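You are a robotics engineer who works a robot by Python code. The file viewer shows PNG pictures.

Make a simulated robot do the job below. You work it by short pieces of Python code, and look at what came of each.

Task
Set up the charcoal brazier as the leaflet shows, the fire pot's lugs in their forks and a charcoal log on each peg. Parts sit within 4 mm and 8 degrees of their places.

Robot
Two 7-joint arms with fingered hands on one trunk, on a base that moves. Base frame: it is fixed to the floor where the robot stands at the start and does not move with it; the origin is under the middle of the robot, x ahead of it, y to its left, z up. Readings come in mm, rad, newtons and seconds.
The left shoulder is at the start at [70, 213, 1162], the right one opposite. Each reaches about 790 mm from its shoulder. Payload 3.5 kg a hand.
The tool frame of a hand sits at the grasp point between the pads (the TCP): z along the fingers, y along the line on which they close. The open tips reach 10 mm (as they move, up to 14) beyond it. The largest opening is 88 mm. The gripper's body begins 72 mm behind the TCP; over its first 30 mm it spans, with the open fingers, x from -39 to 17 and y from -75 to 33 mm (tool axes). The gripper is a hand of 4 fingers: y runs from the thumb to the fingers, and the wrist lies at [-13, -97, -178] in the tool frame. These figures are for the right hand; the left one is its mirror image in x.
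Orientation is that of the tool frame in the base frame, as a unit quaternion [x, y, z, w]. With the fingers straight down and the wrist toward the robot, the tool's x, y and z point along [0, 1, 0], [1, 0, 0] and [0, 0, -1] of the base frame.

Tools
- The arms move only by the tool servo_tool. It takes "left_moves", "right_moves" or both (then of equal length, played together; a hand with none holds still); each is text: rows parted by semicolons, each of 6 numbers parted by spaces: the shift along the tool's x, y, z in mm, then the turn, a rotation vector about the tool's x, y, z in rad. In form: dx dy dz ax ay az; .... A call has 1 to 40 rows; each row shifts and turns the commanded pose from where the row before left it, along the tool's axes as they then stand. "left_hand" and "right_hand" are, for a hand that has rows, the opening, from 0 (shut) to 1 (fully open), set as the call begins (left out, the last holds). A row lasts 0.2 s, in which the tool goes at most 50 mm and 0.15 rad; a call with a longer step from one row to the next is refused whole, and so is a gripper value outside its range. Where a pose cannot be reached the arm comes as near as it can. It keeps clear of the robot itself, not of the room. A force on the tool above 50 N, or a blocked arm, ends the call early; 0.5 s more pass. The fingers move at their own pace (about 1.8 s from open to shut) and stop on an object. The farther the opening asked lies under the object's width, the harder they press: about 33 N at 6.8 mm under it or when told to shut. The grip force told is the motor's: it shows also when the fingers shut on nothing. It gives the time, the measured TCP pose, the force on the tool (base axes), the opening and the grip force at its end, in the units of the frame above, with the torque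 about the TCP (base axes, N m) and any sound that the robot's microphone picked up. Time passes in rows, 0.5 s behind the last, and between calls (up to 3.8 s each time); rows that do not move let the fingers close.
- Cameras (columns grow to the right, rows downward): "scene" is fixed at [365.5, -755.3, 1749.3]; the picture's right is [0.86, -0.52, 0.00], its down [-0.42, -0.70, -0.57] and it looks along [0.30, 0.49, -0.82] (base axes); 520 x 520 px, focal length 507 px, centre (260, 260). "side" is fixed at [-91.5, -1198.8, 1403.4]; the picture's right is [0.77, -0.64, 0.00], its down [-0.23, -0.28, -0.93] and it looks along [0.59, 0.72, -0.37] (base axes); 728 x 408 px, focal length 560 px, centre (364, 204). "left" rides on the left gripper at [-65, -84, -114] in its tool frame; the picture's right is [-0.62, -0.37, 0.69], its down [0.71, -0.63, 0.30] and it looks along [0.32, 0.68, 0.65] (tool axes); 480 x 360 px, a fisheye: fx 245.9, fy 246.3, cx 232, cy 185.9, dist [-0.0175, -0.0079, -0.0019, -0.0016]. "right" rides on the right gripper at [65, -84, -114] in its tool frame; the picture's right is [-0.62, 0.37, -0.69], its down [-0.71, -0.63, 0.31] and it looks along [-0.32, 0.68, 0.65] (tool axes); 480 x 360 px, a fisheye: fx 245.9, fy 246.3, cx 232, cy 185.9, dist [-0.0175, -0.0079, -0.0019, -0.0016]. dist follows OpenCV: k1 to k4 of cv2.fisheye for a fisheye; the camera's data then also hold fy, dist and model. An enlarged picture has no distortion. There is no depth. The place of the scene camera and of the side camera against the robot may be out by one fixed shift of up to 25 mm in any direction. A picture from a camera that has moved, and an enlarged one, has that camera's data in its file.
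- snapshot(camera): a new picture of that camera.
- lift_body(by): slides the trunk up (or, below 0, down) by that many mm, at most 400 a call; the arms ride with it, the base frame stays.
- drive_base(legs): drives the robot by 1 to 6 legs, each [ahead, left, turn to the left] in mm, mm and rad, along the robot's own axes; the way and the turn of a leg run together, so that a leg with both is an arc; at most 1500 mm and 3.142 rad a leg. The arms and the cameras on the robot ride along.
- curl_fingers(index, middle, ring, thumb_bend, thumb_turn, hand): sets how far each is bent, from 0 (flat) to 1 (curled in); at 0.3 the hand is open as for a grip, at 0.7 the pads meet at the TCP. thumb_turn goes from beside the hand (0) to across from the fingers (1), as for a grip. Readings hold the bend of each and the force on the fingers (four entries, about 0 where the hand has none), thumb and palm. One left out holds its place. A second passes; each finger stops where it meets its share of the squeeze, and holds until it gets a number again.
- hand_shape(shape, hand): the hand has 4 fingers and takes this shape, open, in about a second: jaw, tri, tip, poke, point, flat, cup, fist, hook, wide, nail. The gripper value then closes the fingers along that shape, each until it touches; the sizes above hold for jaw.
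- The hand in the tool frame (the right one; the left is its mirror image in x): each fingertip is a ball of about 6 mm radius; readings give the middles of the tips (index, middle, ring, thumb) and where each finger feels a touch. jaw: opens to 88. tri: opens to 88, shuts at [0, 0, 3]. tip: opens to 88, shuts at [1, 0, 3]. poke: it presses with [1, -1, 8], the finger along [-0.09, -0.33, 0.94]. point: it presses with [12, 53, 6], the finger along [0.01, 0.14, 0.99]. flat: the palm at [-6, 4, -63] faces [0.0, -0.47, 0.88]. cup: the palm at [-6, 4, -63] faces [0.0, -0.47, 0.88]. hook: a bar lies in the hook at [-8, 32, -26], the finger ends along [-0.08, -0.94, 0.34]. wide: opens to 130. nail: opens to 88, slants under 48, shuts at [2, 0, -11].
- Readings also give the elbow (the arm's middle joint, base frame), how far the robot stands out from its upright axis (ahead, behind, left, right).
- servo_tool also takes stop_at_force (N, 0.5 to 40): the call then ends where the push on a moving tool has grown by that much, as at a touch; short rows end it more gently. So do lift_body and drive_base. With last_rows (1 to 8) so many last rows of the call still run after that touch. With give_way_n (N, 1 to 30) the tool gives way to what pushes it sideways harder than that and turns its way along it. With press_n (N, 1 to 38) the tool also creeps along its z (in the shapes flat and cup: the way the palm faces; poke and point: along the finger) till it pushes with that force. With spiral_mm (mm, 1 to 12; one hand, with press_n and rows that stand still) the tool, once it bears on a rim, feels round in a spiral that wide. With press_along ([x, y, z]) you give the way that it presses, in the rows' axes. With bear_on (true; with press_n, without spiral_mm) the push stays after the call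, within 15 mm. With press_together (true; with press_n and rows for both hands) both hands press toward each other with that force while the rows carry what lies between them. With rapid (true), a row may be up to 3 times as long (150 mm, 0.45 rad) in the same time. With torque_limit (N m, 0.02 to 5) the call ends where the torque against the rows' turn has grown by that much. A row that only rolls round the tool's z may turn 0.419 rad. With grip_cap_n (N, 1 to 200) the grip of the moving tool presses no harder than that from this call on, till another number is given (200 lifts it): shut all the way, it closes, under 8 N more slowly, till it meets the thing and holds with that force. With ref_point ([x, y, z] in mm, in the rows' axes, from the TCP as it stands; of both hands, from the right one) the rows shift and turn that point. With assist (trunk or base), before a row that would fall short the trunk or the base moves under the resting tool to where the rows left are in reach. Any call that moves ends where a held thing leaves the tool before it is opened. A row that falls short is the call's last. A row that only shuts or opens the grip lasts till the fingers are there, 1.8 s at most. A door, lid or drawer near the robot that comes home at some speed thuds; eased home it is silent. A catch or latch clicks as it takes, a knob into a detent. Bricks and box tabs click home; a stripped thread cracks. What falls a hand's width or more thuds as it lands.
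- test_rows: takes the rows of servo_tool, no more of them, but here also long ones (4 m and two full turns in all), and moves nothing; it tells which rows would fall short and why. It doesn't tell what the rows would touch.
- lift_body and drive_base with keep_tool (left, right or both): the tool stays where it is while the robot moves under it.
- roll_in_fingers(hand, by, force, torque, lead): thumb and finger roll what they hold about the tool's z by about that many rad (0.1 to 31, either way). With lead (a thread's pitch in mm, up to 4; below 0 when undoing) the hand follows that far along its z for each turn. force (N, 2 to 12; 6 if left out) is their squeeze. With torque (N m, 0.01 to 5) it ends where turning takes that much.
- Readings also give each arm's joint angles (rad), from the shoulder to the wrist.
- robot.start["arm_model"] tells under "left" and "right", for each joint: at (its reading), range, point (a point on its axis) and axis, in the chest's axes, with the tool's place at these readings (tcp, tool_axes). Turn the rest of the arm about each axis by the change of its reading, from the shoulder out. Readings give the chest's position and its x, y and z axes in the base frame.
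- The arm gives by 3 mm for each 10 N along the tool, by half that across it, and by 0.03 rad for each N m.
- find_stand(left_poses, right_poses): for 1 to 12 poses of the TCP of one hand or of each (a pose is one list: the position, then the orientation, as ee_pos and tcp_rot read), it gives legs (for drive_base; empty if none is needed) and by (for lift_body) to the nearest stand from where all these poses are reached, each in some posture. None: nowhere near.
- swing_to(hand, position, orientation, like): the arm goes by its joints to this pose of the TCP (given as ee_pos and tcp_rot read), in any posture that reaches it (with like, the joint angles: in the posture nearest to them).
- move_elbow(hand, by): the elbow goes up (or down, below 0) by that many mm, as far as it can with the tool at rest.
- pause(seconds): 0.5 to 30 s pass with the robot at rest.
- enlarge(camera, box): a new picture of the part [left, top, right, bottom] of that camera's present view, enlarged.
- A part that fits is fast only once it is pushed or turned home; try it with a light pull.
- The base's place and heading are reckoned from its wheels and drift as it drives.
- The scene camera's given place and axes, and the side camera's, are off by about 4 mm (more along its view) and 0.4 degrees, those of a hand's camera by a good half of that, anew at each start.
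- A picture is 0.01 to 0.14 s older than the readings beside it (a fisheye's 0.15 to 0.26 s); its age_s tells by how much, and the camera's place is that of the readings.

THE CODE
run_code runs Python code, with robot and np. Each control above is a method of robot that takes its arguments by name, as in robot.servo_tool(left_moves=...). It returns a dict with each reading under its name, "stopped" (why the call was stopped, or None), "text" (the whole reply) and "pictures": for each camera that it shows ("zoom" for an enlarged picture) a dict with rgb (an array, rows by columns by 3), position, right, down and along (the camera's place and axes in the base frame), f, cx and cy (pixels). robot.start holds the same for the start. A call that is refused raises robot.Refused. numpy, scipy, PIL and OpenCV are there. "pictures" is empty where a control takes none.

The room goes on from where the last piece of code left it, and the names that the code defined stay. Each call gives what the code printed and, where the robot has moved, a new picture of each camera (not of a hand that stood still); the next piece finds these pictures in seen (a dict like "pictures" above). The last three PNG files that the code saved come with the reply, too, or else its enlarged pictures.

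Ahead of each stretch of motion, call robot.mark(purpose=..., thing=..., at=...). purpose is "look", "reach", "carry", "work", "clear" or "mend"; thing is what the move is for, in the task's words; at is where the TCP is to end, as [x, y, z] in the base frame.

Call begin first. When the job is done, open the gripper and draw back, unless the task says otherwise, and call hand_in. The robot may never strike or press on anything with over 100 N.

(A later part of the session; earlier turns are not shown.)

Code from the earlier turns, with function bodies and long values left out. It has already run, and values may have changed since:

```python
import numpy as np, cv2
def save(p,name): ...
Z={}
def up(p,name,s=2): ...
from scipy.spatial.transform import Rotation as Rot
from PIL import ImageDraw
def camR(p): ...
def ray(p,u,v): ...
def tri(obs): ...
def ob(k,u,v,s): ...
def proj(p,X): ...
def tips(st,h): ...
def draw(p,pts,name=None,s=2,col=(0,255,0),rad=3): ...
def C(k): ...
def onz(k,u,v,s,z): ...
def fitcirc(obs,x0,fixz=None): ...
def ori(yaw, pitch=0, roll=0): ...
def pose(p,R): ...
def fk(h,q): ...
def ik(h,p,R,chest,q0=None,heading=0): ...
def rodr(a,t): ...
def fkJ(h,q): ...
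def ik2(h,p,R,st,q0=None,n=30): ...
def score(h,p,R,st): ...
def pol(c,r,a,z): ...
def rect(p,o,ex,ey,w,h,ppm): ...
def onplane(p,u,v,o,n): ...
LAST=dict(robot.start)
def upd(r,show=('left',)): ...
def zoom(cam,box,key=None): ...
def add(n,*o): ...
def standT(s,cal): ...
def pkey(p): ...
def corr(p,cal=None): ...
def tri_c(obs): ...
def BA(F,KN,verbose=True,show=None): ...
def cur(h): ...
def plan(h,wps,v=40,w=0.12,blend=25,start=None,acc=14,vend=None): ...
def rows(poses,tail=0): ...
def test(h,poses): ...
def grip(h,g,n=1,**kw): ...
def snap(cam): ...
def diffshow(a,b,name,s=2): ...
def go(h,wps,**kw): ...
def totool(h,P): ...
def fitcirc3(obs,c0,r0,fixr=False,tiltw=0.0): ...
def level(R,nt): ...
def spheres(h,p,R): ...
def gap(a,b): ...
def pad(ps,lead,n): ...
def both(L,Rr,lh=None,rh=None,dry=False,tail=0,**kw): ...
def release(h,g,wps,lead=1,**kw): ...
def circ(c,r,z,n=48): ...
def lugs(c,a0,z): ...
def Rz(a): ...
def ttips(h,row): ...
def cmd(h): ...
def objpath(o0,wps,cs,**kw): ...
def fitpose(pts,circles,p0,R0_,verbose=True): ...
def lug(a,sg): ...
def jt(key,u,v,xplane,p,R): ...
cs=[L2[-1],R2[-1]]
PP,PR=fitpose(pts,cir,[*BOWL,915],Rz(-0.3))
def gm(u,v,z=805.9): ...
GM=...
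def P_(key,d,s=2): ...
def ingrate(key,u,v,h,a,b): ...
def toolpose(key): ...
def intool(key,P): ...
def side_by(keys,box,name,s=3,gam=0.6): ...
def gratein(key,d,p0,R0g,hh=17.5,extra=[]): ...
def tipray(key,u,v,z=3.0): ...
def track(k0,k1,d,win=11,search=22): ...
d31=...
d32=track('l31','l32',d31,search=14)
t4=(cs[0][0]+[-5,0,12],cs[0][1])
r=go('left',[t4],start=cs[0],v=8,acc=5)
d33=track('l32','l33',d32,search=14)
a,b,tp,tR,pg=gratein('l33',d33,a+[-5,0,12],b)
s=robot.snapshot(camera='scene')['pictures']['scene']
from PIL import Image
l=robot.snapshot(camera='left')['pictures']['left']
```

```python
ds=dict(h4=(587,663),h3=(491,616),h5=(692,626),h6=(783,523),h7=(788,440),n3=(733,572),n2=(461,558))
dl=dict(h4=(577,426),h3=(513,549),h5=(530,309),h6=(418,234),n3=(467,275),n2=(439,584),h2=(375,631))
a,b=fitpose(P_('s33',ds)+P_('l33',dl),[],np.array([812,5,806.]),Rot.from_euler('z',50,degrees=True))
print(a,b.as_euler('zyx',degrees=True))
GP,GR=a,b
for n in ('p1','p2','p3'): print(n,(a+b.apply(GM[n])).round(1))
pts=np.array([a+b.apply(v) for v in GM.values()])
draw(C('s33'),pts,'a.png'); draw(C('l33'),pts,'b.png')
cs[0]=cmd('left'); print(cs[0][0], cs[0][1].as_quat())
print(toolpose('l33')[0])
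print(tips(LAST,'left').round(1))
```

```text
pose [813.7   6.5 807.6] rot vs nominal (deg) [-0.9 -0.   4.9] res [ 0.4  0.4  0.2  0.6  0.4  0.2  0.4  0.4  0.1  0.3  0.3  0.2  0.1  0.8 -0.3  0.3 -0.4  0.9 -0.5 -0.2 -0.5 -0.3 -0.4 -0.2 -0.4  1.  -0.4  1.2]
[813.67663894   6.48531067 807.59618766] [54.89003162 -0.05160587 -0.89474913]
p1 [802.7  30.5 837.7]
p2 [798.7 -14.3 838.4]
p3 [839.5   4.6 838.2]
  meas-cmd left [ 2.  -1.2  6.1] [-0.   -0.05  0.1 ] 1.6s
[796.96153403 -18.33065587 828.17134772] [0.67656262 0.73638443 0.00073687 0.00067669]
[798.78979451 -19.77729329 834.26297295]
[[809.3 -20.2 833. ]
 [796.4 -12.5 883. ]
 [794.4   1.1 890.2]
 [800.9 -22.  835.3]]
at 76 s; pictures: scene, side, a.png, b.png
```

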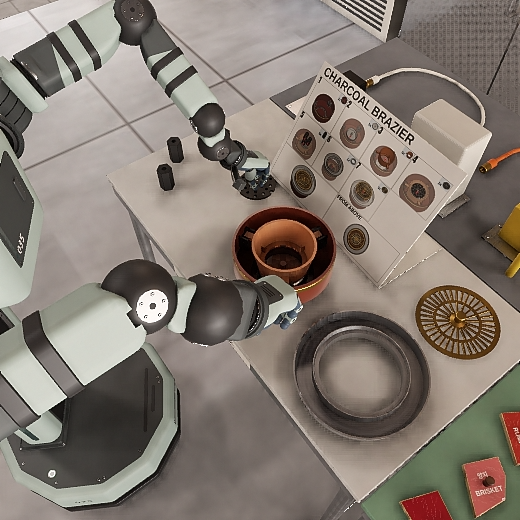

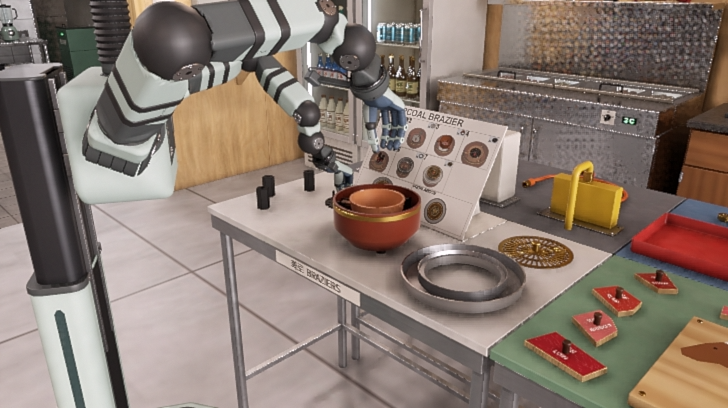

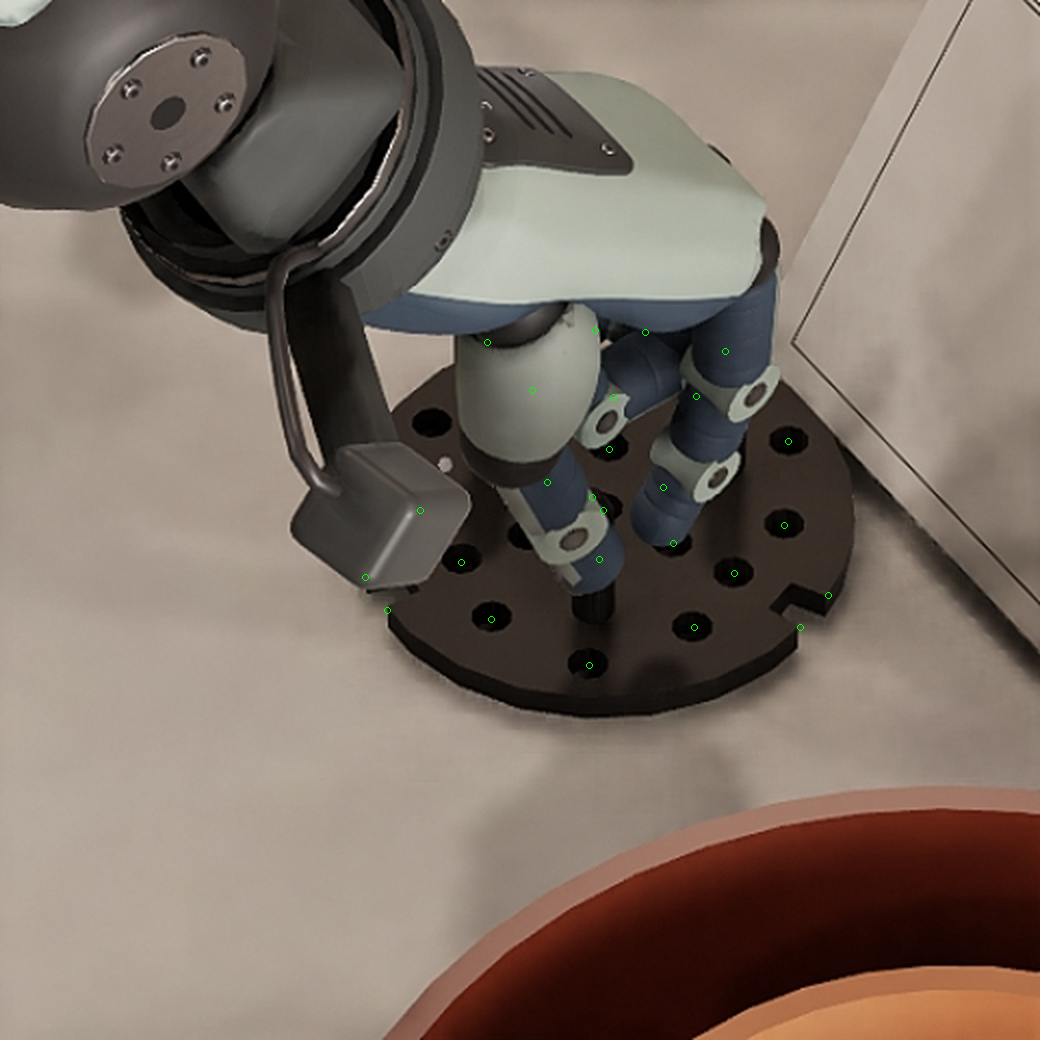

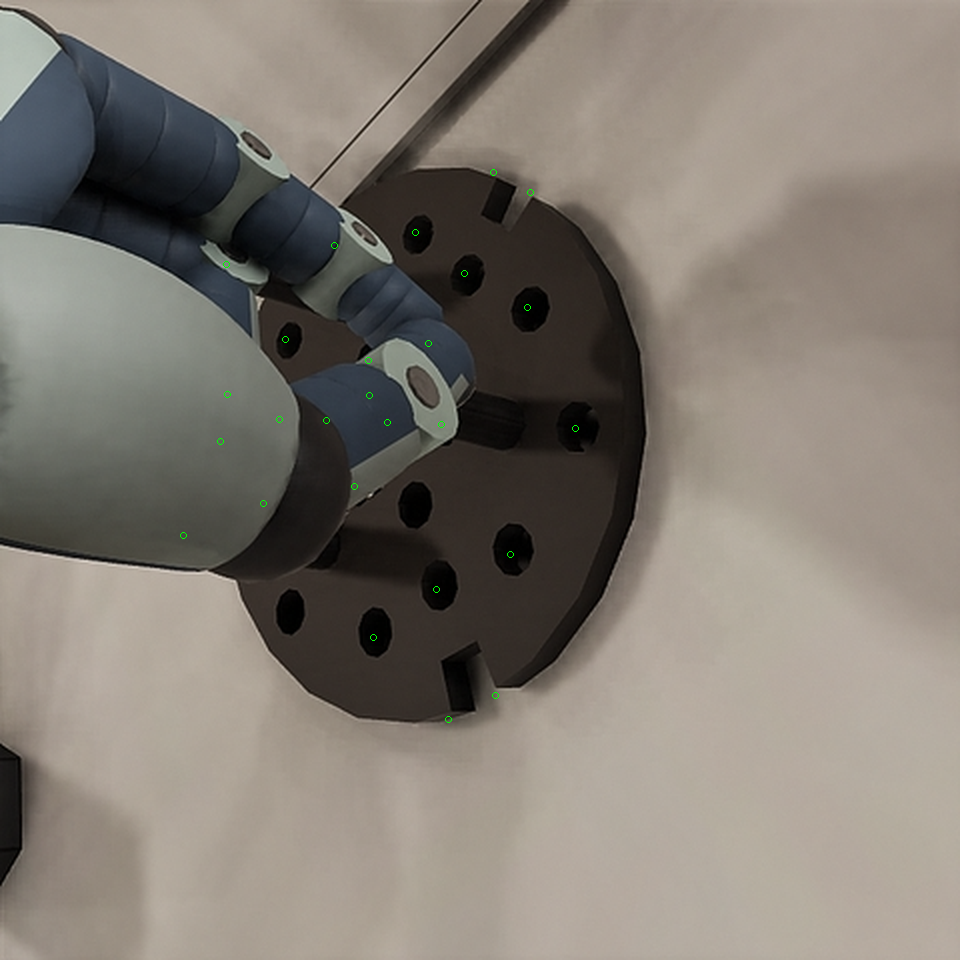

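```python
def sheet(keys,name,s=1.4):
    ims=[Image.fromarray(Z[k]['rgb']).resize((int(480*s),int(480*s)),Image.LANCZOS) for k in keys]
    W=Image.new('RGB',(sum(i.width for i in ims),ims[0].height))
    x=0
    for i in ims: W.paste(i,(x,0)); x+=i.width
    W.save(name)
sheet(['l30','l31','l32'],'a.png'); sheet(['s29','s30','s31'],'b.png'); sheet(['l23','l24','l25'],'c.png')
for k in ('l30','l31','l32','l33'): print(k,toolpose(k)[0].round(1),Z[k].get('age_s'))
print(robot.start['text'][:3000])
```

```text
l30 [803.  -18.5 826.6] 0.178
l31 [803.2 -18.2 826.3] 0.177
l32 [803.3 -18.  826.1] 0.175
l33 [798.8 -19.8 834.3] 0.171
clock: 0.0
left_ee_pos: [525.3, 200.7, 1161.4]
left_tcp_rot: [0.707, 0.707, 0.0, 0.0]
left_ft_force: [-0.1, 0.6, -0.1]
left_moment: [-0.01, 0.0, 0.02]
left_grip_width: 88.0
left_finger_force: 0.1
left_shape: jaw
left_bend: [0.3, 0.3, 0.3, 0.3, 0.97]
left_finger forces: [0.0, 0.0, 0.0, 0.1, 0.0, 0.0]
left_fingertips: [[-5.3, 48.7, 1.9], [8.9, 50.5, 3.3], [22.5, 50.2, 0.0], [-0.3, -49.6, 0.7]]
left_joint angles: [2.604, 0.623, 0.972, 1.773, 1.152, -0.232, -0.464]
left_elbow: [213.1, 365.4, 1368.9]
right_ee_pos: [502.0, -252.6, 1041.1]
right_tcp_rot: [0.707, 0.707, -0.001, -0.001]
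right_ft_force: [0.9, -0.5, 0.4]
right_moment: [0.01, 0.03, 0.01]
right_grip_width: 87.7
right_finger_force: 0.1
right_shape: jaw
right_bend: [0.3, 0.3, 0.3, 0.3, 0.97]
right_finger forces: [0.0, 0.0, 0.1, 0.0, 0.0, 0.0]
right_fingertips: [[5.0, 49.4, 2.2], [-9.2, 50.9, 3.4], [-23.2, 49.8, 0.2], [0.0, -49.1, 0.8]]
right_joint angles: [2.524, 0.86, 0.778, 2.068, 0.986, 0.075, -0.466]
right_elbow: [208.3, -422.9, 1321.7]
trunk travel left (down, up): [-725.0, 115.0]
robot x, y, heading: [-0.8, -1.7, -0.002]
stands out: [589.0, 265.0, 441.0, 500.0]
chest position: [2.4, -0.2, 1161.6]
chest axes: [[1.0, 0.0, -0.0029], [0.0, 1.0, 0.0003], [0.0029, -0.0003, 1.0]]
at 76 s; pictures: none, as the robot has not moved
```

```python
import os
sheet(['l30','l31','l32'],'k1.png'); sheet(['s29','s30','s31'],'k2.png'); sheet(['l23','l24','l25'],'k3.png')
print(os.getcwd())
```

```text
/workdir/runs/start0
at 76 s; pictures: none, as the robot has not moved
```

View /workdir/runs/start0/k1.png

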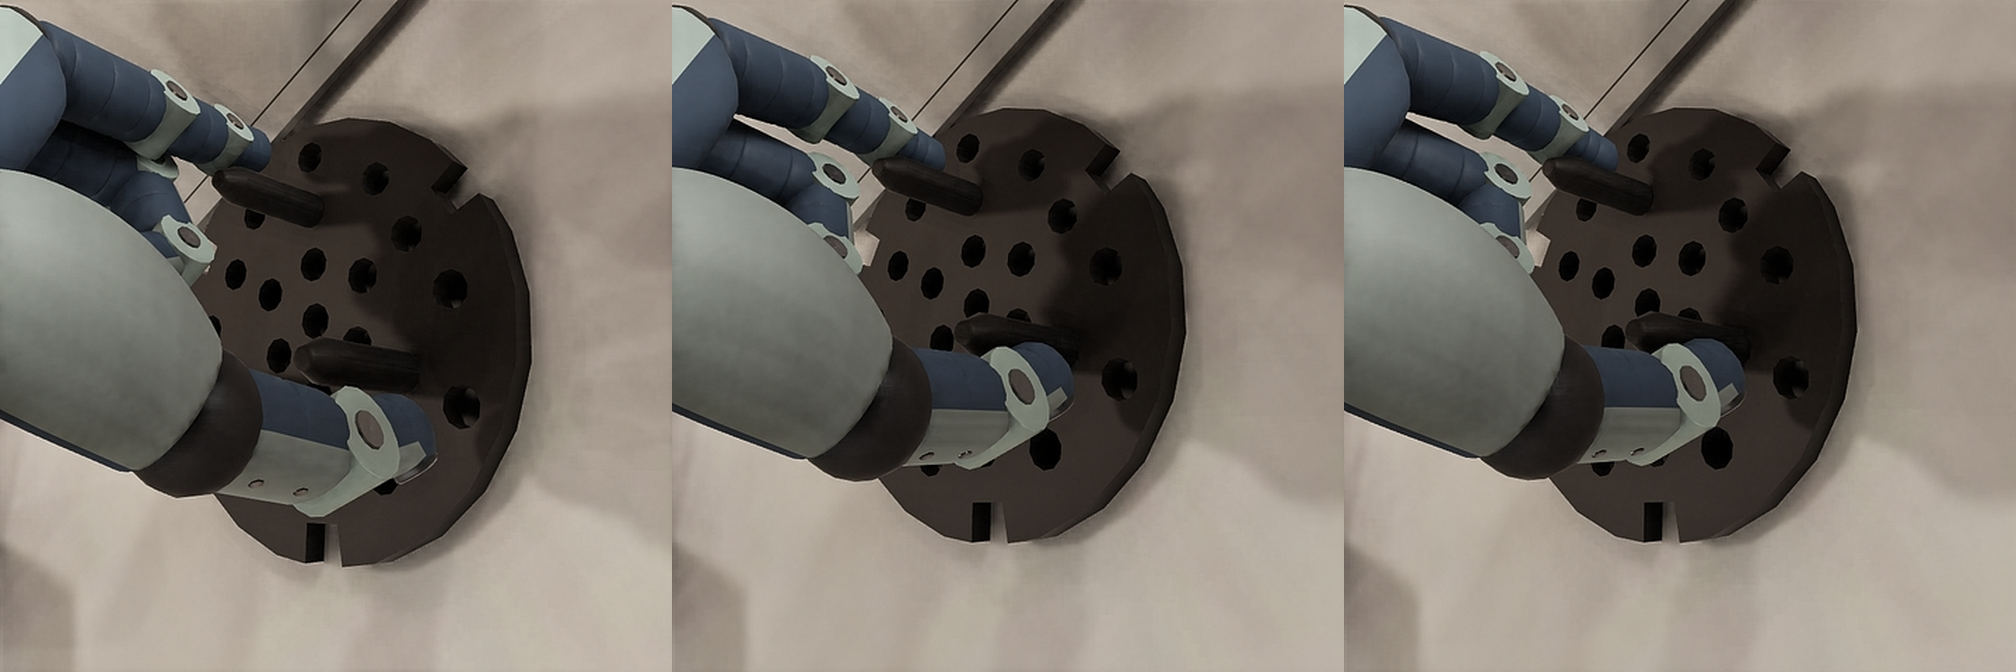

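View /workdir/runs/start0/k2.png

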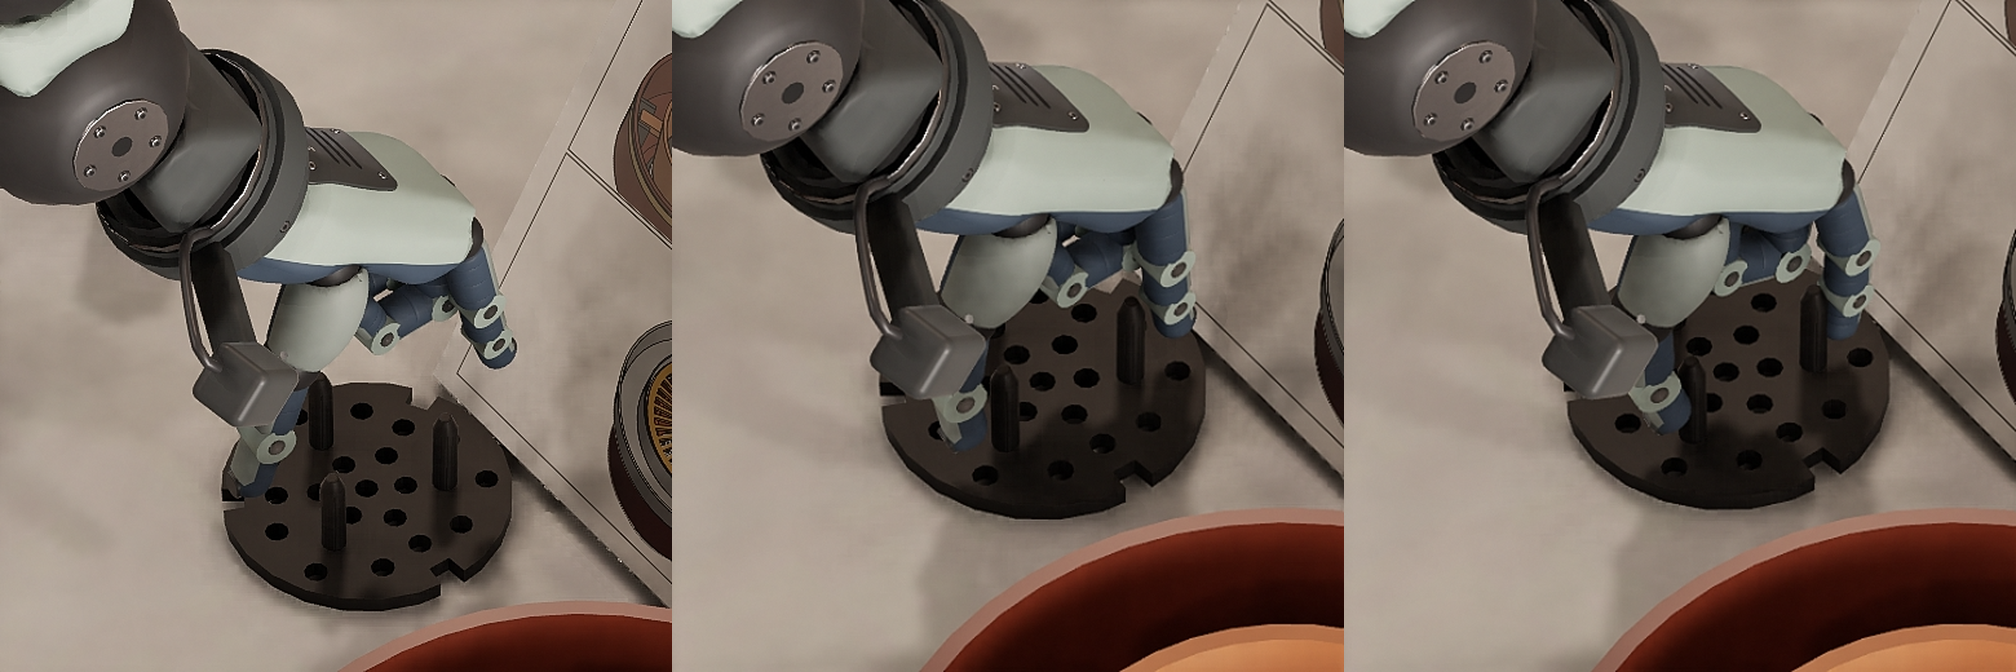

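View /workdir/runs/start0/k3.png

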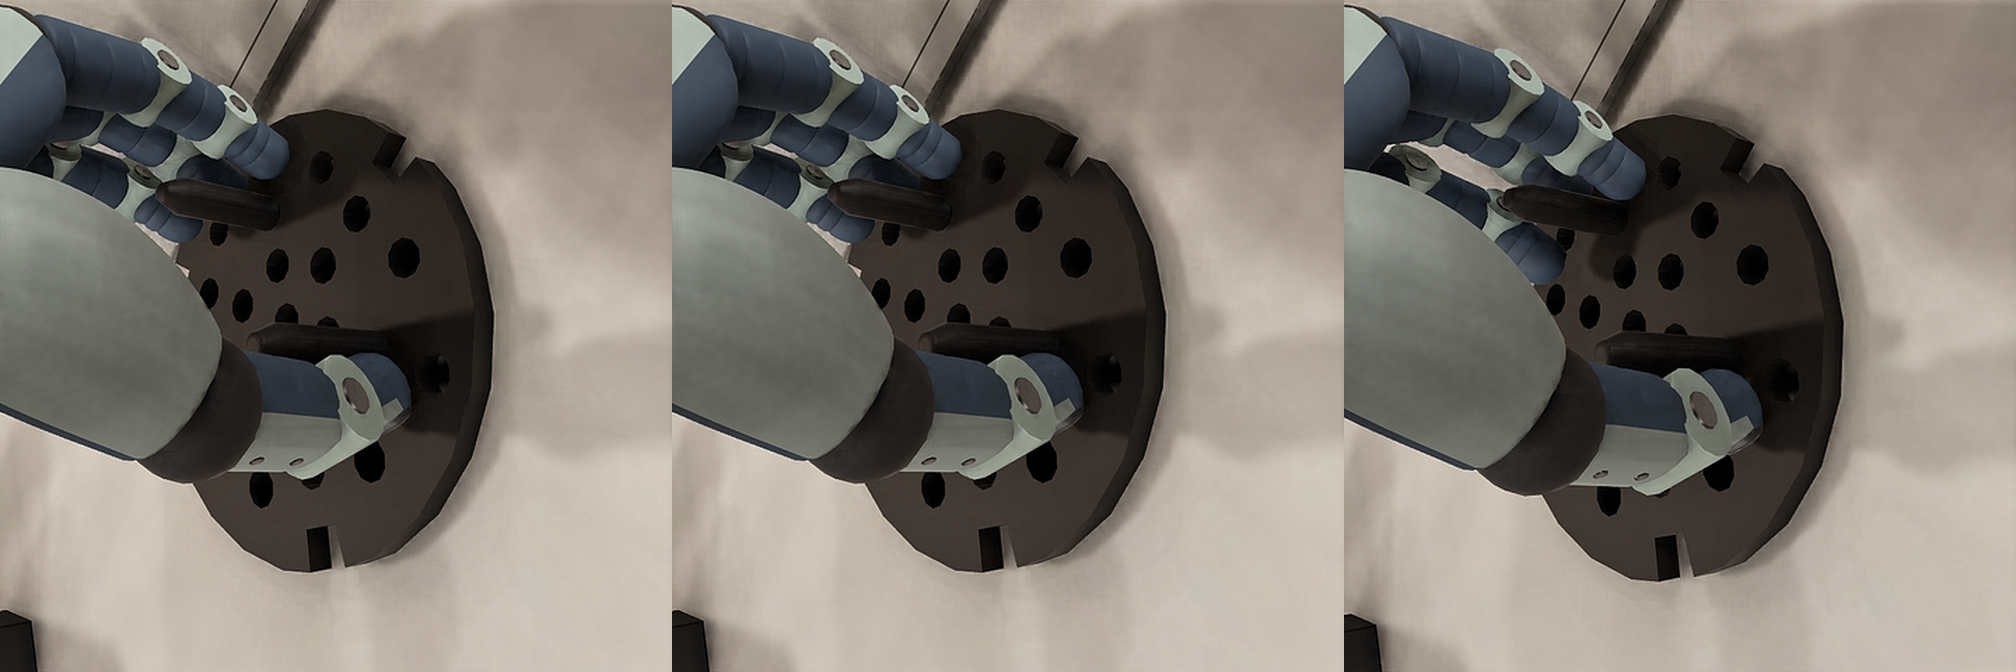

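```python
up(Z['s31'],'m1.png',2); up(Z['l31'],'m2.png',2); up(Z['l32'],'m3.png',2)
```

```text
at 76 s; pictures: m1.png, m2.png, m3.png
```

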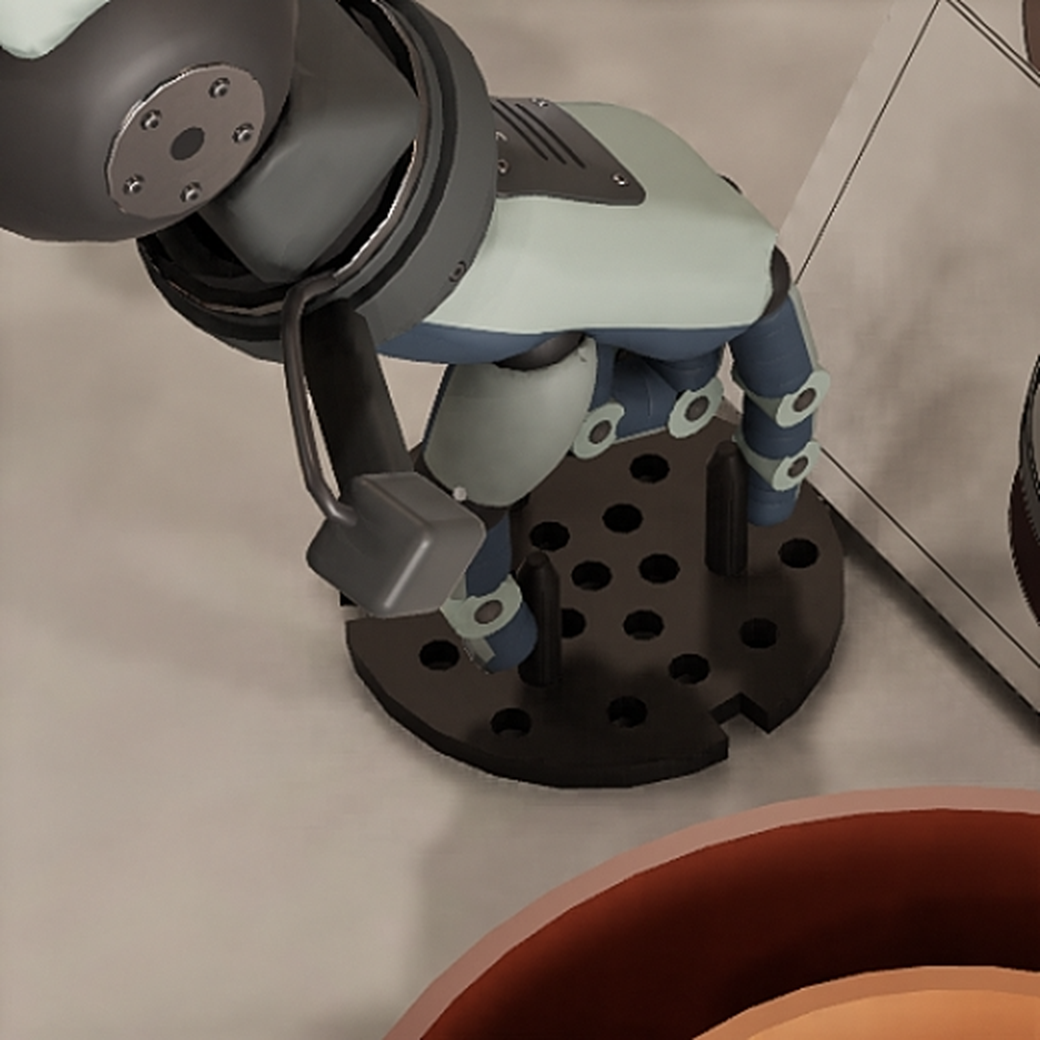

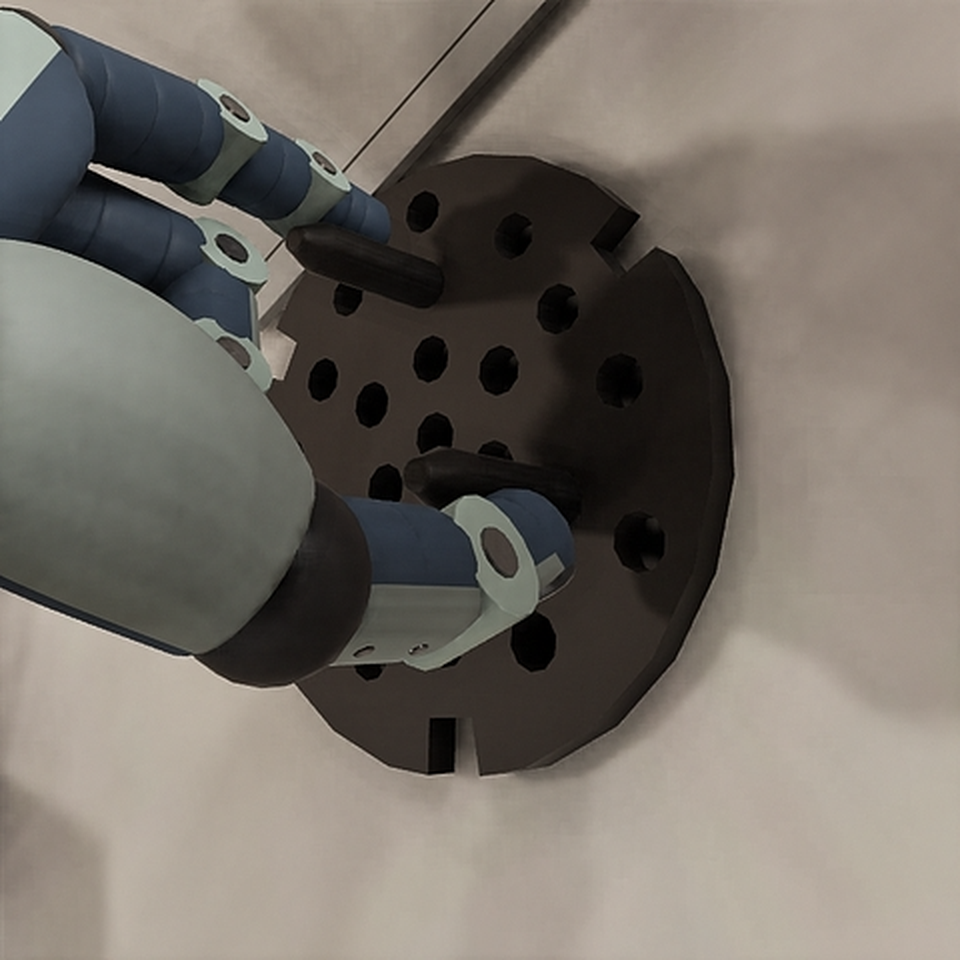

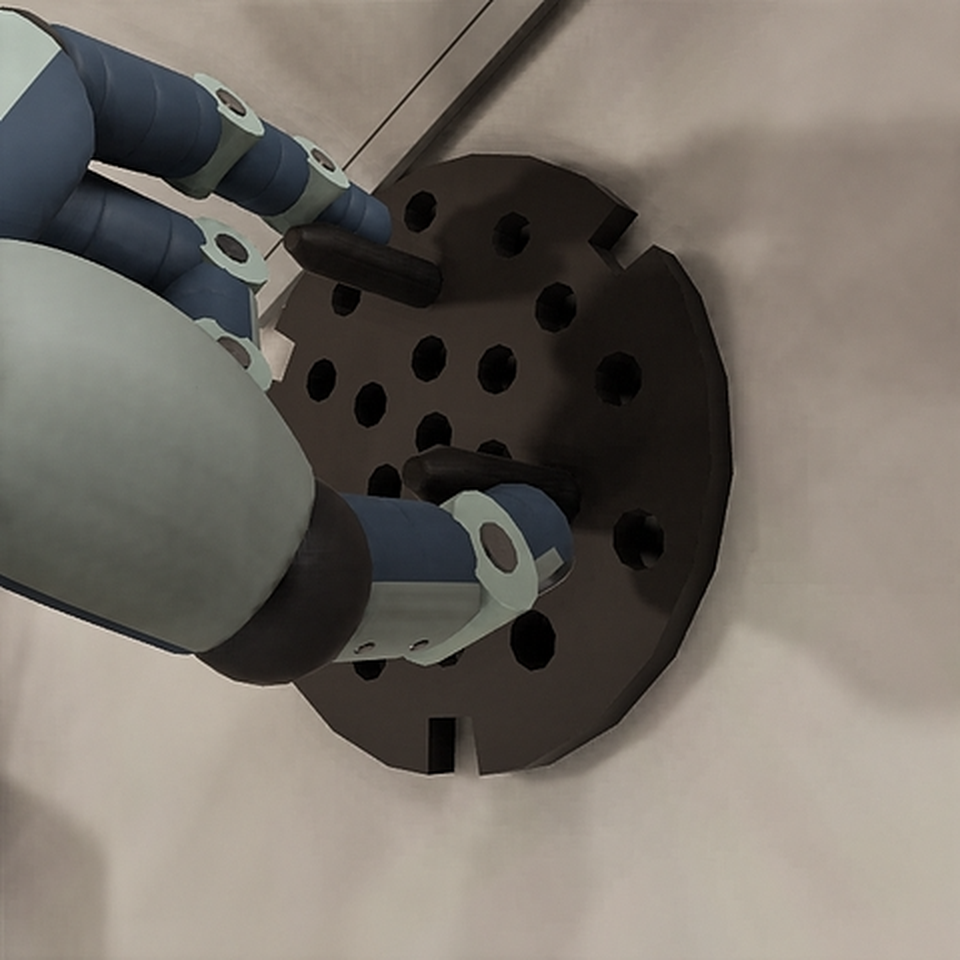

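```python
ds=dict(h4=(510,722),h3=(438,654),h5=(627,712),h6=(758,633),h7=(798,553),n3=(688,668),i4=(643,624),c=(591,575),i5=(659,568),i1=(622,518),n1=(649,467),i2=(549,535))
dl=dict(h4=(639,542),h3=(533,641),h5=(619,380),h6=(513,235),h7=(422,211),n3=(558,308),i4=(498,370),i5=(430,358),i1=(371,403),n1=(322,379))
R35=Rot.from_euler('z',30,degrees=True)
# pose of the grate as each camera alone sees it; rays then meet in the grate's own frame
def ray_in_obj(key,d,uv,p0,R0g):
    a,b=fitpose(P_(key,d),[],p0,R0g); c=C(key)
    return [(b.inv().apply(c['position']-a),b.inv().apply(ray(c,u/2,v/2))) for u,v in uv]
rs=ray_in_obj('s31',ds,[(510,642),(772,502)],np.array([803,-5,806.]),R35)
rl=ray_in_obj('l31',dl,[(530,533),(365,222)],np.array([803,-5,806.]),R35)
u=(GM['p3']-GM['p2']); u/=np.linalg.norm(u); w=np.cross([0,0,1],u)
for i,n in enumerate(('p2','p3')):
    X=tri([rs[i],rl[i]]); X=np.array(X[0] if isinstance(X,tuple) else X); d=X-GM[n]*[1,1,0]
    print(n,X.round(1),'along chord %.1f lateral(+ toward centre) %.1f height %.1f'%(d@u,d@w,d[2]))
```

```text
pose [802.8  -6.7 807.9] rot vs nominal (deg) [-0.   0.2  6.7] res [ 0.1  0.1 -0.   0.  -0.1 -0.2  0.   0.1 -0.  -0.1  0.1  0.1  0.   0.1 -0.   0.  -0.2 -0.1  0.1 -0.1  0.   0.1 -0.  -0. ]
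pose [805.9  -4.4 806.1] rot vs nominal (deg) [-0.1 -0.4  6.5] res [-0.  -0.1 -0.   0.1  0.   0.   0.1  0.  -0.1  0.  -0.   0.   0.1 -0.1 -0.   0.1  0.   0.   0.  -0.1]
p2 [-31.6   3.4  12.3] along chord -6.6 lateral(+ toward centre) 0.1 height 12.3
p3 [ 19.8 -29.   12.1] along chord 9.1 lateral(+ toward centre) -2.2 height 12.1
at 76 s; pictures: none, as the robot has not moved
```

```python
S_=[(797,466),(803,399),(489,611),(697,409),(599,431)]; L_=[(323,162),(234,107),(499,551),(232,247),(233,350)]
rs=ray_in_obj('s31',ds,S_,np.array([803,-5,806.]),R35)
rl=ray_in_obj('l31',dl,L_,np.array([803,-5,806.]),R35)
for i,(nm,n) in enumerate((('index DIP','p3'),('index PIP','p3'),('thumb IP','p2'),('mid PIP','p3'),('mid DIP','p3'))):
    X=tri([rs[i],rl[i]]); X=np.array(X[0] if isinstance(X,tuple) else X); d=X-GM[n]*[1,1,0]
    print(nm,X.round(1),'along chord %.1f lateral(+ toward centre) %.1f height %.1f'%(d@u,d@w,d[2]))
print(ttips('left','0 0 0 0 0 0')[1])
```

```text
pose [802.8  -6.7 807.9] rot vs nominal (deg) [-0.   0.2  6.7] res [ 0.1  0.1 -0.   0.  -0.1 -0.2  0.   0.1 -0.  -0.1  0.1  0.1  0.   0.1 -0.   0.  -0.2 -0.1  0.1 -0.1  0.   0.1 -0.  -0. ]
pose [805.9  -4.4 806.1] rot vs nominal (deg) [-0.1 -0.4  6.5] res [-0.  -0.1 -0.   0.1  0.   0.   0.1  0.  -0.1  0.  -0.   0.   0.1 -0.1 -0.   0.1  0.   0.   0.  -0.1]
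index DIP [ 15.7 -35.3  28.3] along chord 8.7 lateral(+ toward centre) -9.7 height 28.3
index PIP [ 12.6 -37.3  49.6] along chord 7.0 lateral(+ toward centre) -13.0 height 49.6
thumb IP [-43.1   2.3  33.1] along chord -16.0 lateral(+ toward centre) -6.6 height 33.1
mid PIP [  6.8 -18.6  45.6] along chord -7.4 lateral(+ toward centre) 0.3 height 45.6
mid DIP [-14.2  -7.8  55.6] along chord -30.9 lateral(+ toward centre) -0.8 height 55.6
every row is in reach
left fingertips at the last pose, as now bent (base frame): [[812.0, -18.0, 831.0], [795.0, -12.0, 874.0], [791.0, 1.0, 881.0], [795.0, -20.0, 831.0]]
at 76 s; pictures: scene, side
```

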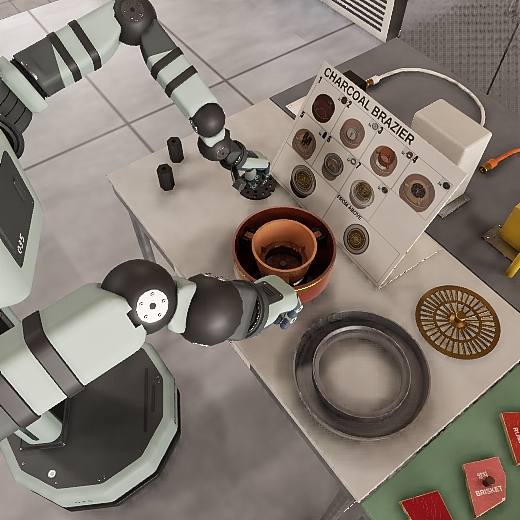

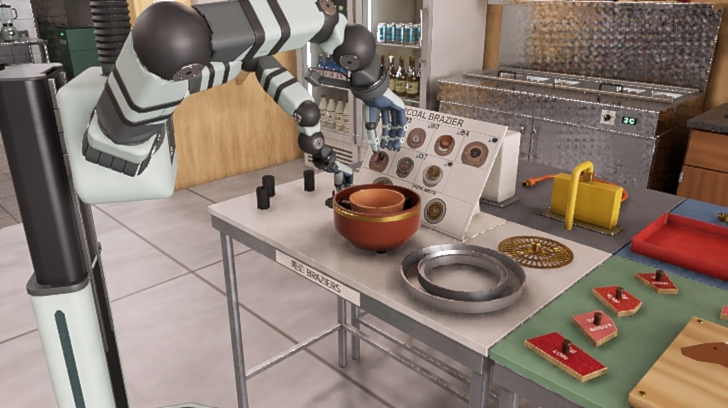

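```python
print([ (k,toolpose(k)[0].round(1)) for k in ('l23','l24','l25')])
a,b=fitpose(P_('l33',dict(h4=(577,426),h3=(513,549),h5=(530,309),h6=(418,234),n3=(467,275),n2=(439,584),h2=(375,631))),[],GP,GR)
p2=a+b.apply(GM['p2']*[1,1,0.2]); p3=a+b.apply(GM['p3']*[1,1,0.2]); hd=np.degrees(np.arctan2(*(p3-p2)[1::-1])); print(p2,p3,hd)
Rg=ori(hd-8.1,1.5,7)
mid=(p2+p3)/2; pg_=mid-Rg.apply([4.5,-0.5,3.5]); print('grip TCP',pg_.round(1))
st=(toolpose('l33')[0],Rot.from_quat(LAST['left_tcp_rot']))
pre=np.array([pg_[0],pg_[1],860.])
robot.mark(purpose='mend',thing='grate',at=pre.round().tolist())
r=go('left',[(st[0]+[0,0,16],st[1]),(pre,Rg)],start=st,v=25,blend=14)
r=upd(robot.hand_shape(shape='jaw',hand='left'))
print(r['text'])
cs[0]=cmd('left'); print(cs[0][0]-pre)
```

```text
[('l23', array([798.1, -14.6, 817.3])), ('l24', array([798.1, -14.6, 817.3])), ('l25', array([798. , -15.5, 817.2]))]
pose [815.6   7.9 804.8] rot vs nominal (deg) [ 1.4 -0.5  0.1] res [ 0.  0. -0. -0. -0. -0. -0.  0.  0. -0. -0.  0.  0. -0.]
[800.58993947 -13.47342656 810.56330623] [841.41518145   5.52723066 811.0873697 ] 24.957948730154182
grip TCP [822.8  -8.5 813.8]
t=77.5 stopped=None
 left pos [822.7, -7.7, 859.4] yaw 16.8 z-axis [-0.008  0.123 -0.992] F [-0.8, 0.7, 0.6] M [-0.04, -0.06, -0.01] grip 0.1/11.7N
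  rows 5 err [-0.1  0.8 -0.6] [-0.08 -0.12 -0.1 ]
  > left joints allow a turn about the tool's z of: [2.793, -1.047]
  vs chain [-0.3  0.6 -0.6] [-0.08 -0.12 -0.1 ]
t=78.5 stopped=None
 left pos [822.8, -7.9, 859.3] yaw 16.7 z-axis [-0.008  0.123 -0.992] F [-1.0, 0.4, -1.1] M [0.01, 0.01, 0.01] grip 81.3/0.0N
clock: 78.5
left_ee_pos: [822.8, -7.9, 859.3]
left_tcp_rot: [0.595, 0.801, 0.047, -0.04]
left_ft_force: [-1.0, 0.4, -1.1]
left_moment: [0.01, 0.01, 0.01]
left_grip_width: 81.3
left_finger_force: 0.0
left_shape: jaw
left_bend: [0.34, 0.34, 0.34, 0.33, 0.98]
left_finger forces: [0.1, 0.1, 0.1, 0.1, 0.0, 0.1]
left_fingertips: [[-4.8, 43.2, 4.6], [9.3, 46.4, 4.2], [23.9, 46.2, 1.6], [0.0, -46.9, 1.7]]
left_joint angles: [1.902, 0.443, 0.738, 1.566, 1.155, 0.326, 0.229]
left_elbow: [631.4, 106.8, 1228.6]
right_ee_pos: [539.4, -470.7, 1125.8]
right_tcp_rot: [0.607, 0.794, 0.002, 0.001]
right_ft_force: [-0.1, 0.2, -0.6]
right_moment: [-0.01, 0.0, -0.02]
right_grip_width: 17.4
right_finger_force: 0.1
right_shape: jaw
right_bend: [0.63, 0.62, 0.63, 0.62, 1.0]
right_finger forces: [0.1, 0.1, 0.0, 0.0, 0.0, 0.0]
right_fingertips: [[4.1, 13.8, 3.2], [-9.6, 14.7, 2.6], [-23.1, 14.8, -0.4], [0.7, -14.7, 1.3]]
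right_joint angles: [2.67, 0.89, 0.747, 1.805, 0.806, -0.513, -1.213]
right_elbow: [167.5, -505.4, 1330.3]
trunk travel left (down, up): [-723.0, 117.0]
robot x, y, heading: [185.9, -43.7, -0.444]
stands out: [607.0, 265.0, 398.0, 508.0]
chest position: [191.5, -42.8, 1159.2]
chest axes: [[0.9044, -0.4266, -0.0033], [0.4266, 0.9044, 0.0005], [0.0028, -0.0018, 1.0]]
  meas-cmd left [-1.3  0.1 -0.3] [-0.08 -0.14 -0.07] 1.1s
[ 1.23557265  0.50910148 -0.43797508]
at 79 s; pictures: scene, left, side
```

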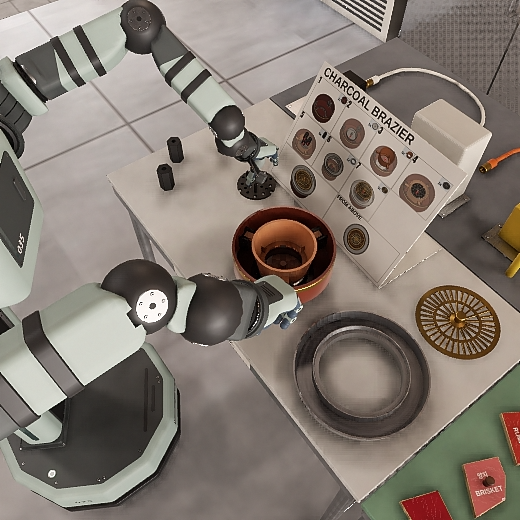

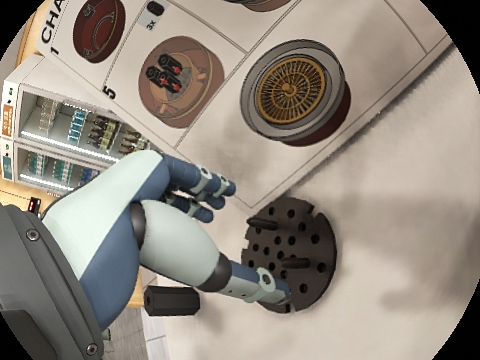

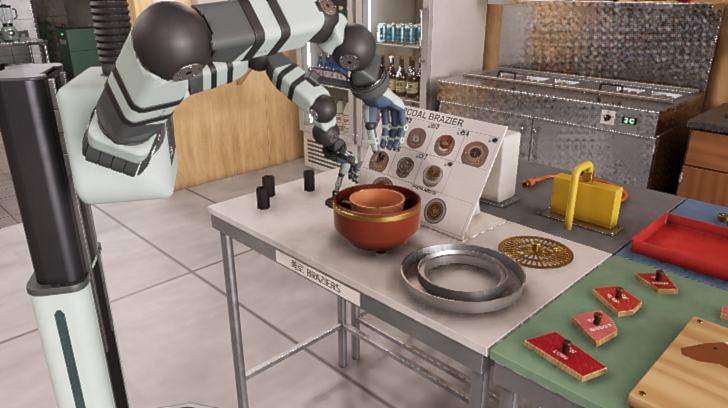

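```python
zoom('left',[195,165,365,335],'l34'); zoom('scene',[215,125,305,215],'s34')
pts=np.array([GP+GR.apply(v) for v in GM.values()])
draw(C('l34'),pts,'n1.png'); draw(C('s34'),pts,'n2.png')
for k in ('l34','s34'):
    print(k,{n:tuple((proj(C(k),GP+GR.apply(v))[0]*2).round().astype(int).tolist()) for n,v in GM.items()})
```

```text
l34 {'c': (410, 412), 'h1': (277, 451), 'h2': (382, 620), 'h3': (533, 589), 'h4': (615, 485), 'h5': (572, 340), 'h6': (452, 220), 'h7': (363, 208), 'h8': (306, 292), 'n1': (296, 373), 'n2': (451, 597), 'n3': (504, 281), 'i1': (345, 389), 'i2': (371, 465), 'i3': (468, 433), 'i4': (458, 344), 'i5': (393, 342), 'p1': (208, 517), 'p2': (407, 450), 'p3': (259, 252), 'N1+': (235, 375), 'N1-': (243, 330), 'N2+': (506, 720), 'N2-': (456, 726), 'N3+': (545, 179), 'N3-': (586, 213)}
s34 {'c': (479, 685), 'h1': (416, 578), 'h2': (316, 685), 'h3': (379, 781), 'h4': (466, 822), 'h5': (559, 789), 'h6': (640, 698), 'h7': (643, 624), 'h8': (561, 583), 'n1': (488, 585), 'n2': (353, 731), 'n3': (595, 741), 'i1': (484, 631), 'i2': (429, 660), 'i3': (475, 729), 'i4': (541, 714), 'i5': (532, 665), 'p1': (375, 536), 'p2': (468, 673), 'p3': (587, 544), 'N1+': (471, 525), 'N1-': (516, 527), 'N2+': (287, 774), 'N2-': (267, 744), 'N3+': (679, 760), 'N3-': (654, 789)}
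at 79 s; pictures: n1.png, n2.png
```

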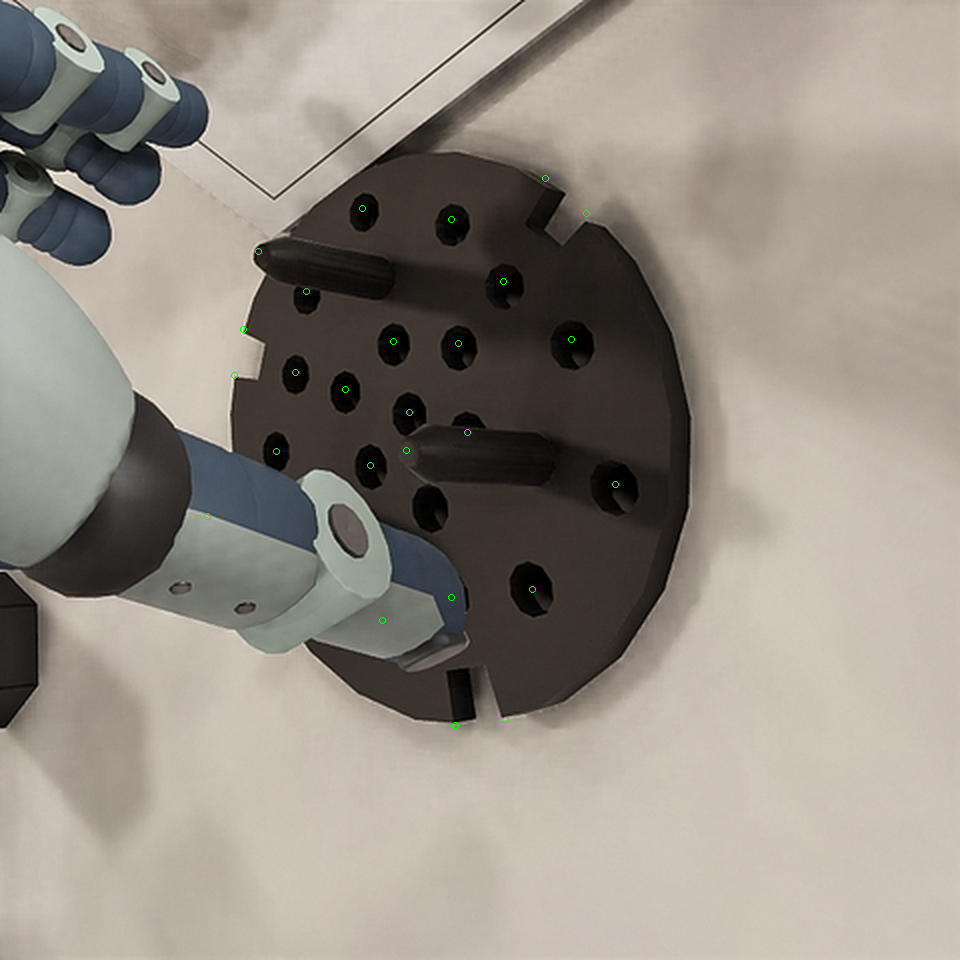

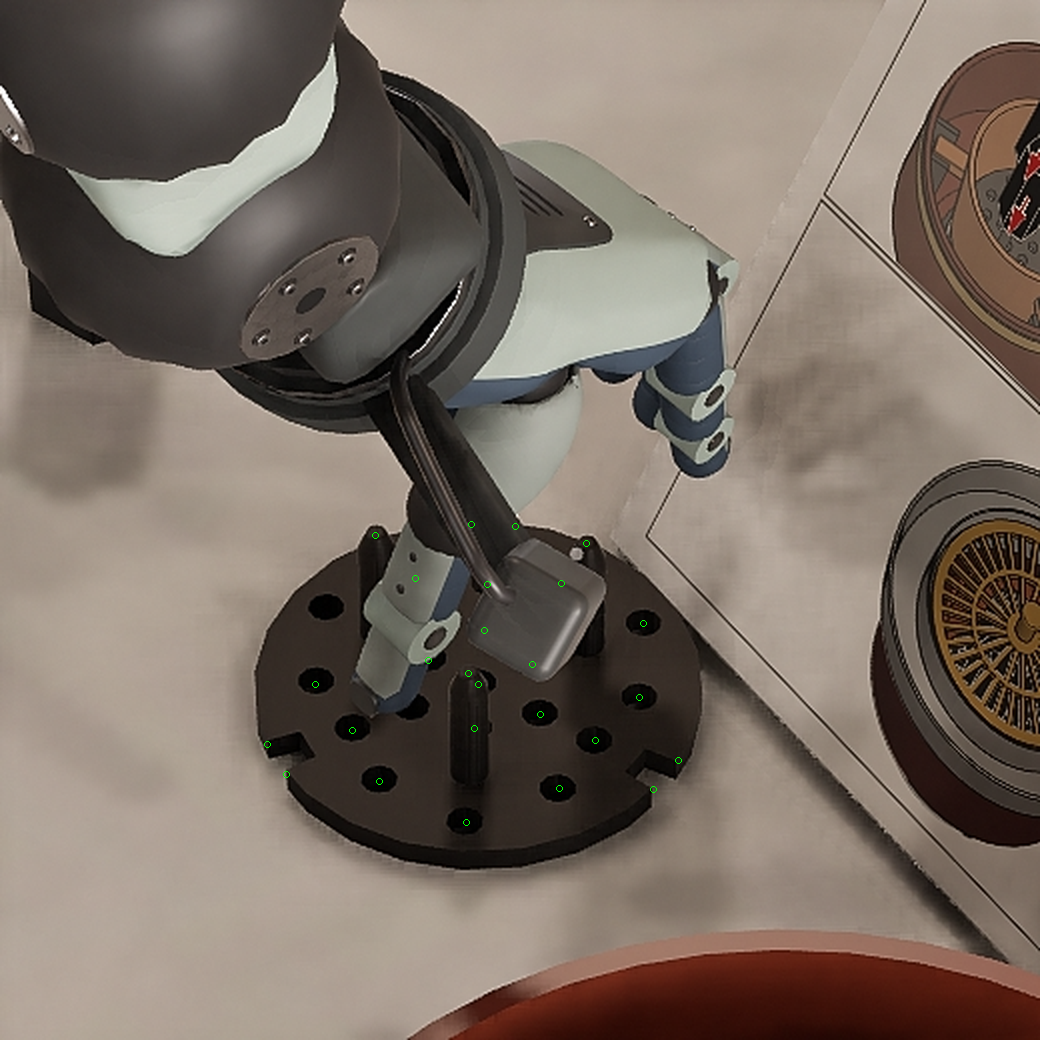

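```python
dl=dict(h4=(614,488),h3=(531,589),h5=(572,345),h6=(452,225),h7=(364,212),n3=(505,286),i4=(459,348),i5=(394,345),i1=(345,392),n1=(296,374),h1=(276,452),i2=(371,467))
ex=[(GM['p2'],'l34',411,452,2),(GM['p3'],'l34',262,256,2)]
a,b=fitpose(P_('l34',dl)+ex,[],GP,GR); GP,GR=a,b
tp,tR=toolpose('l34'); print('tool',tp.round(1),'cmd',pre)
print('yaw',b.as_euler('zyx',degrees=True))
for n in ('p2','p3'): print(n,(a+b.apply(GM[n]*[1,1,0.22])).round(1))
# leaflet foot
for u_,v_ in ((612,538),(700,632),(1000,945)): print(onz('s34',u_,v_,2,802).round(1))
print(tri_c([('s34',648,536,2),('l34',274,199,2)]))
# predicted open-jaw tips
T0=np.array([[-5.3,48.7,1.9],[8.9,50.5,3.3],[22.5,50.2,0.0],[-0.3,-49.6,0.7]])
im=draw(C('l34'),tp+tR.apply(T0)); d=ImageDraw.Draw(im); c=C('l34')
for X in tp+tR.apply(T0):
    q=proj(c,X)[0]*2; rr=6*2*c['f']/np.linalg.norm(X-c['position']); d.ellipse([q[0]-rr,q[1]-rr,q[0]+rr,q[1]+rr],outline=(255,0,0))
im.save('o1.png')
c=C('s34'); im=draw(c,tp+tR.apply(T0)); d=ImageDraw.Draw(im)
for X in tp+tR.apply(T0):
    q=proj(c,X)[0]*2; rr=6*2*c['f']/np.linalg.norm(X-c['position']); d.ellipse([q[0]-rr,q[1]-rr,q[0]+rr,q[1]+rr],outline=(255,0,0))
im.save('o2.png')
```

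```text
pose [814.    8.2 805.6] rot vs nominal (deg) [ 0.8 -0.1 -0.2] res [-0.  -0.1  0.   0.2 -0.  -0.   0.1 -0.  -0.1  0.1 -0.1  0.  -0.  -0.1 -0.1 -0.   0.1 -0.1 -0.1  0.1  0.1 -0.  -0.1 -0.1 -0.   0.1  0.1 -0.1]
tool [821.   -8.2 860.3] cmd [822.82658961  -8.533088   860.        ]
yaw [54.67435915 -0.16989194 -0.05784973]
p2 [798.9 -13.  812.2]
p3 [839.8   5.8 812.3]
[864.2  33.1 802. ]
[865.6  -0.9 802. ]
[ 871.2 -109.2  802. ]
(array([871.36198755,  29.57996472, 801.9859849 ]), [0.09589914524174983, 0.09589914524174437])
at 79 s; pictures: o1.png, o2.png
```

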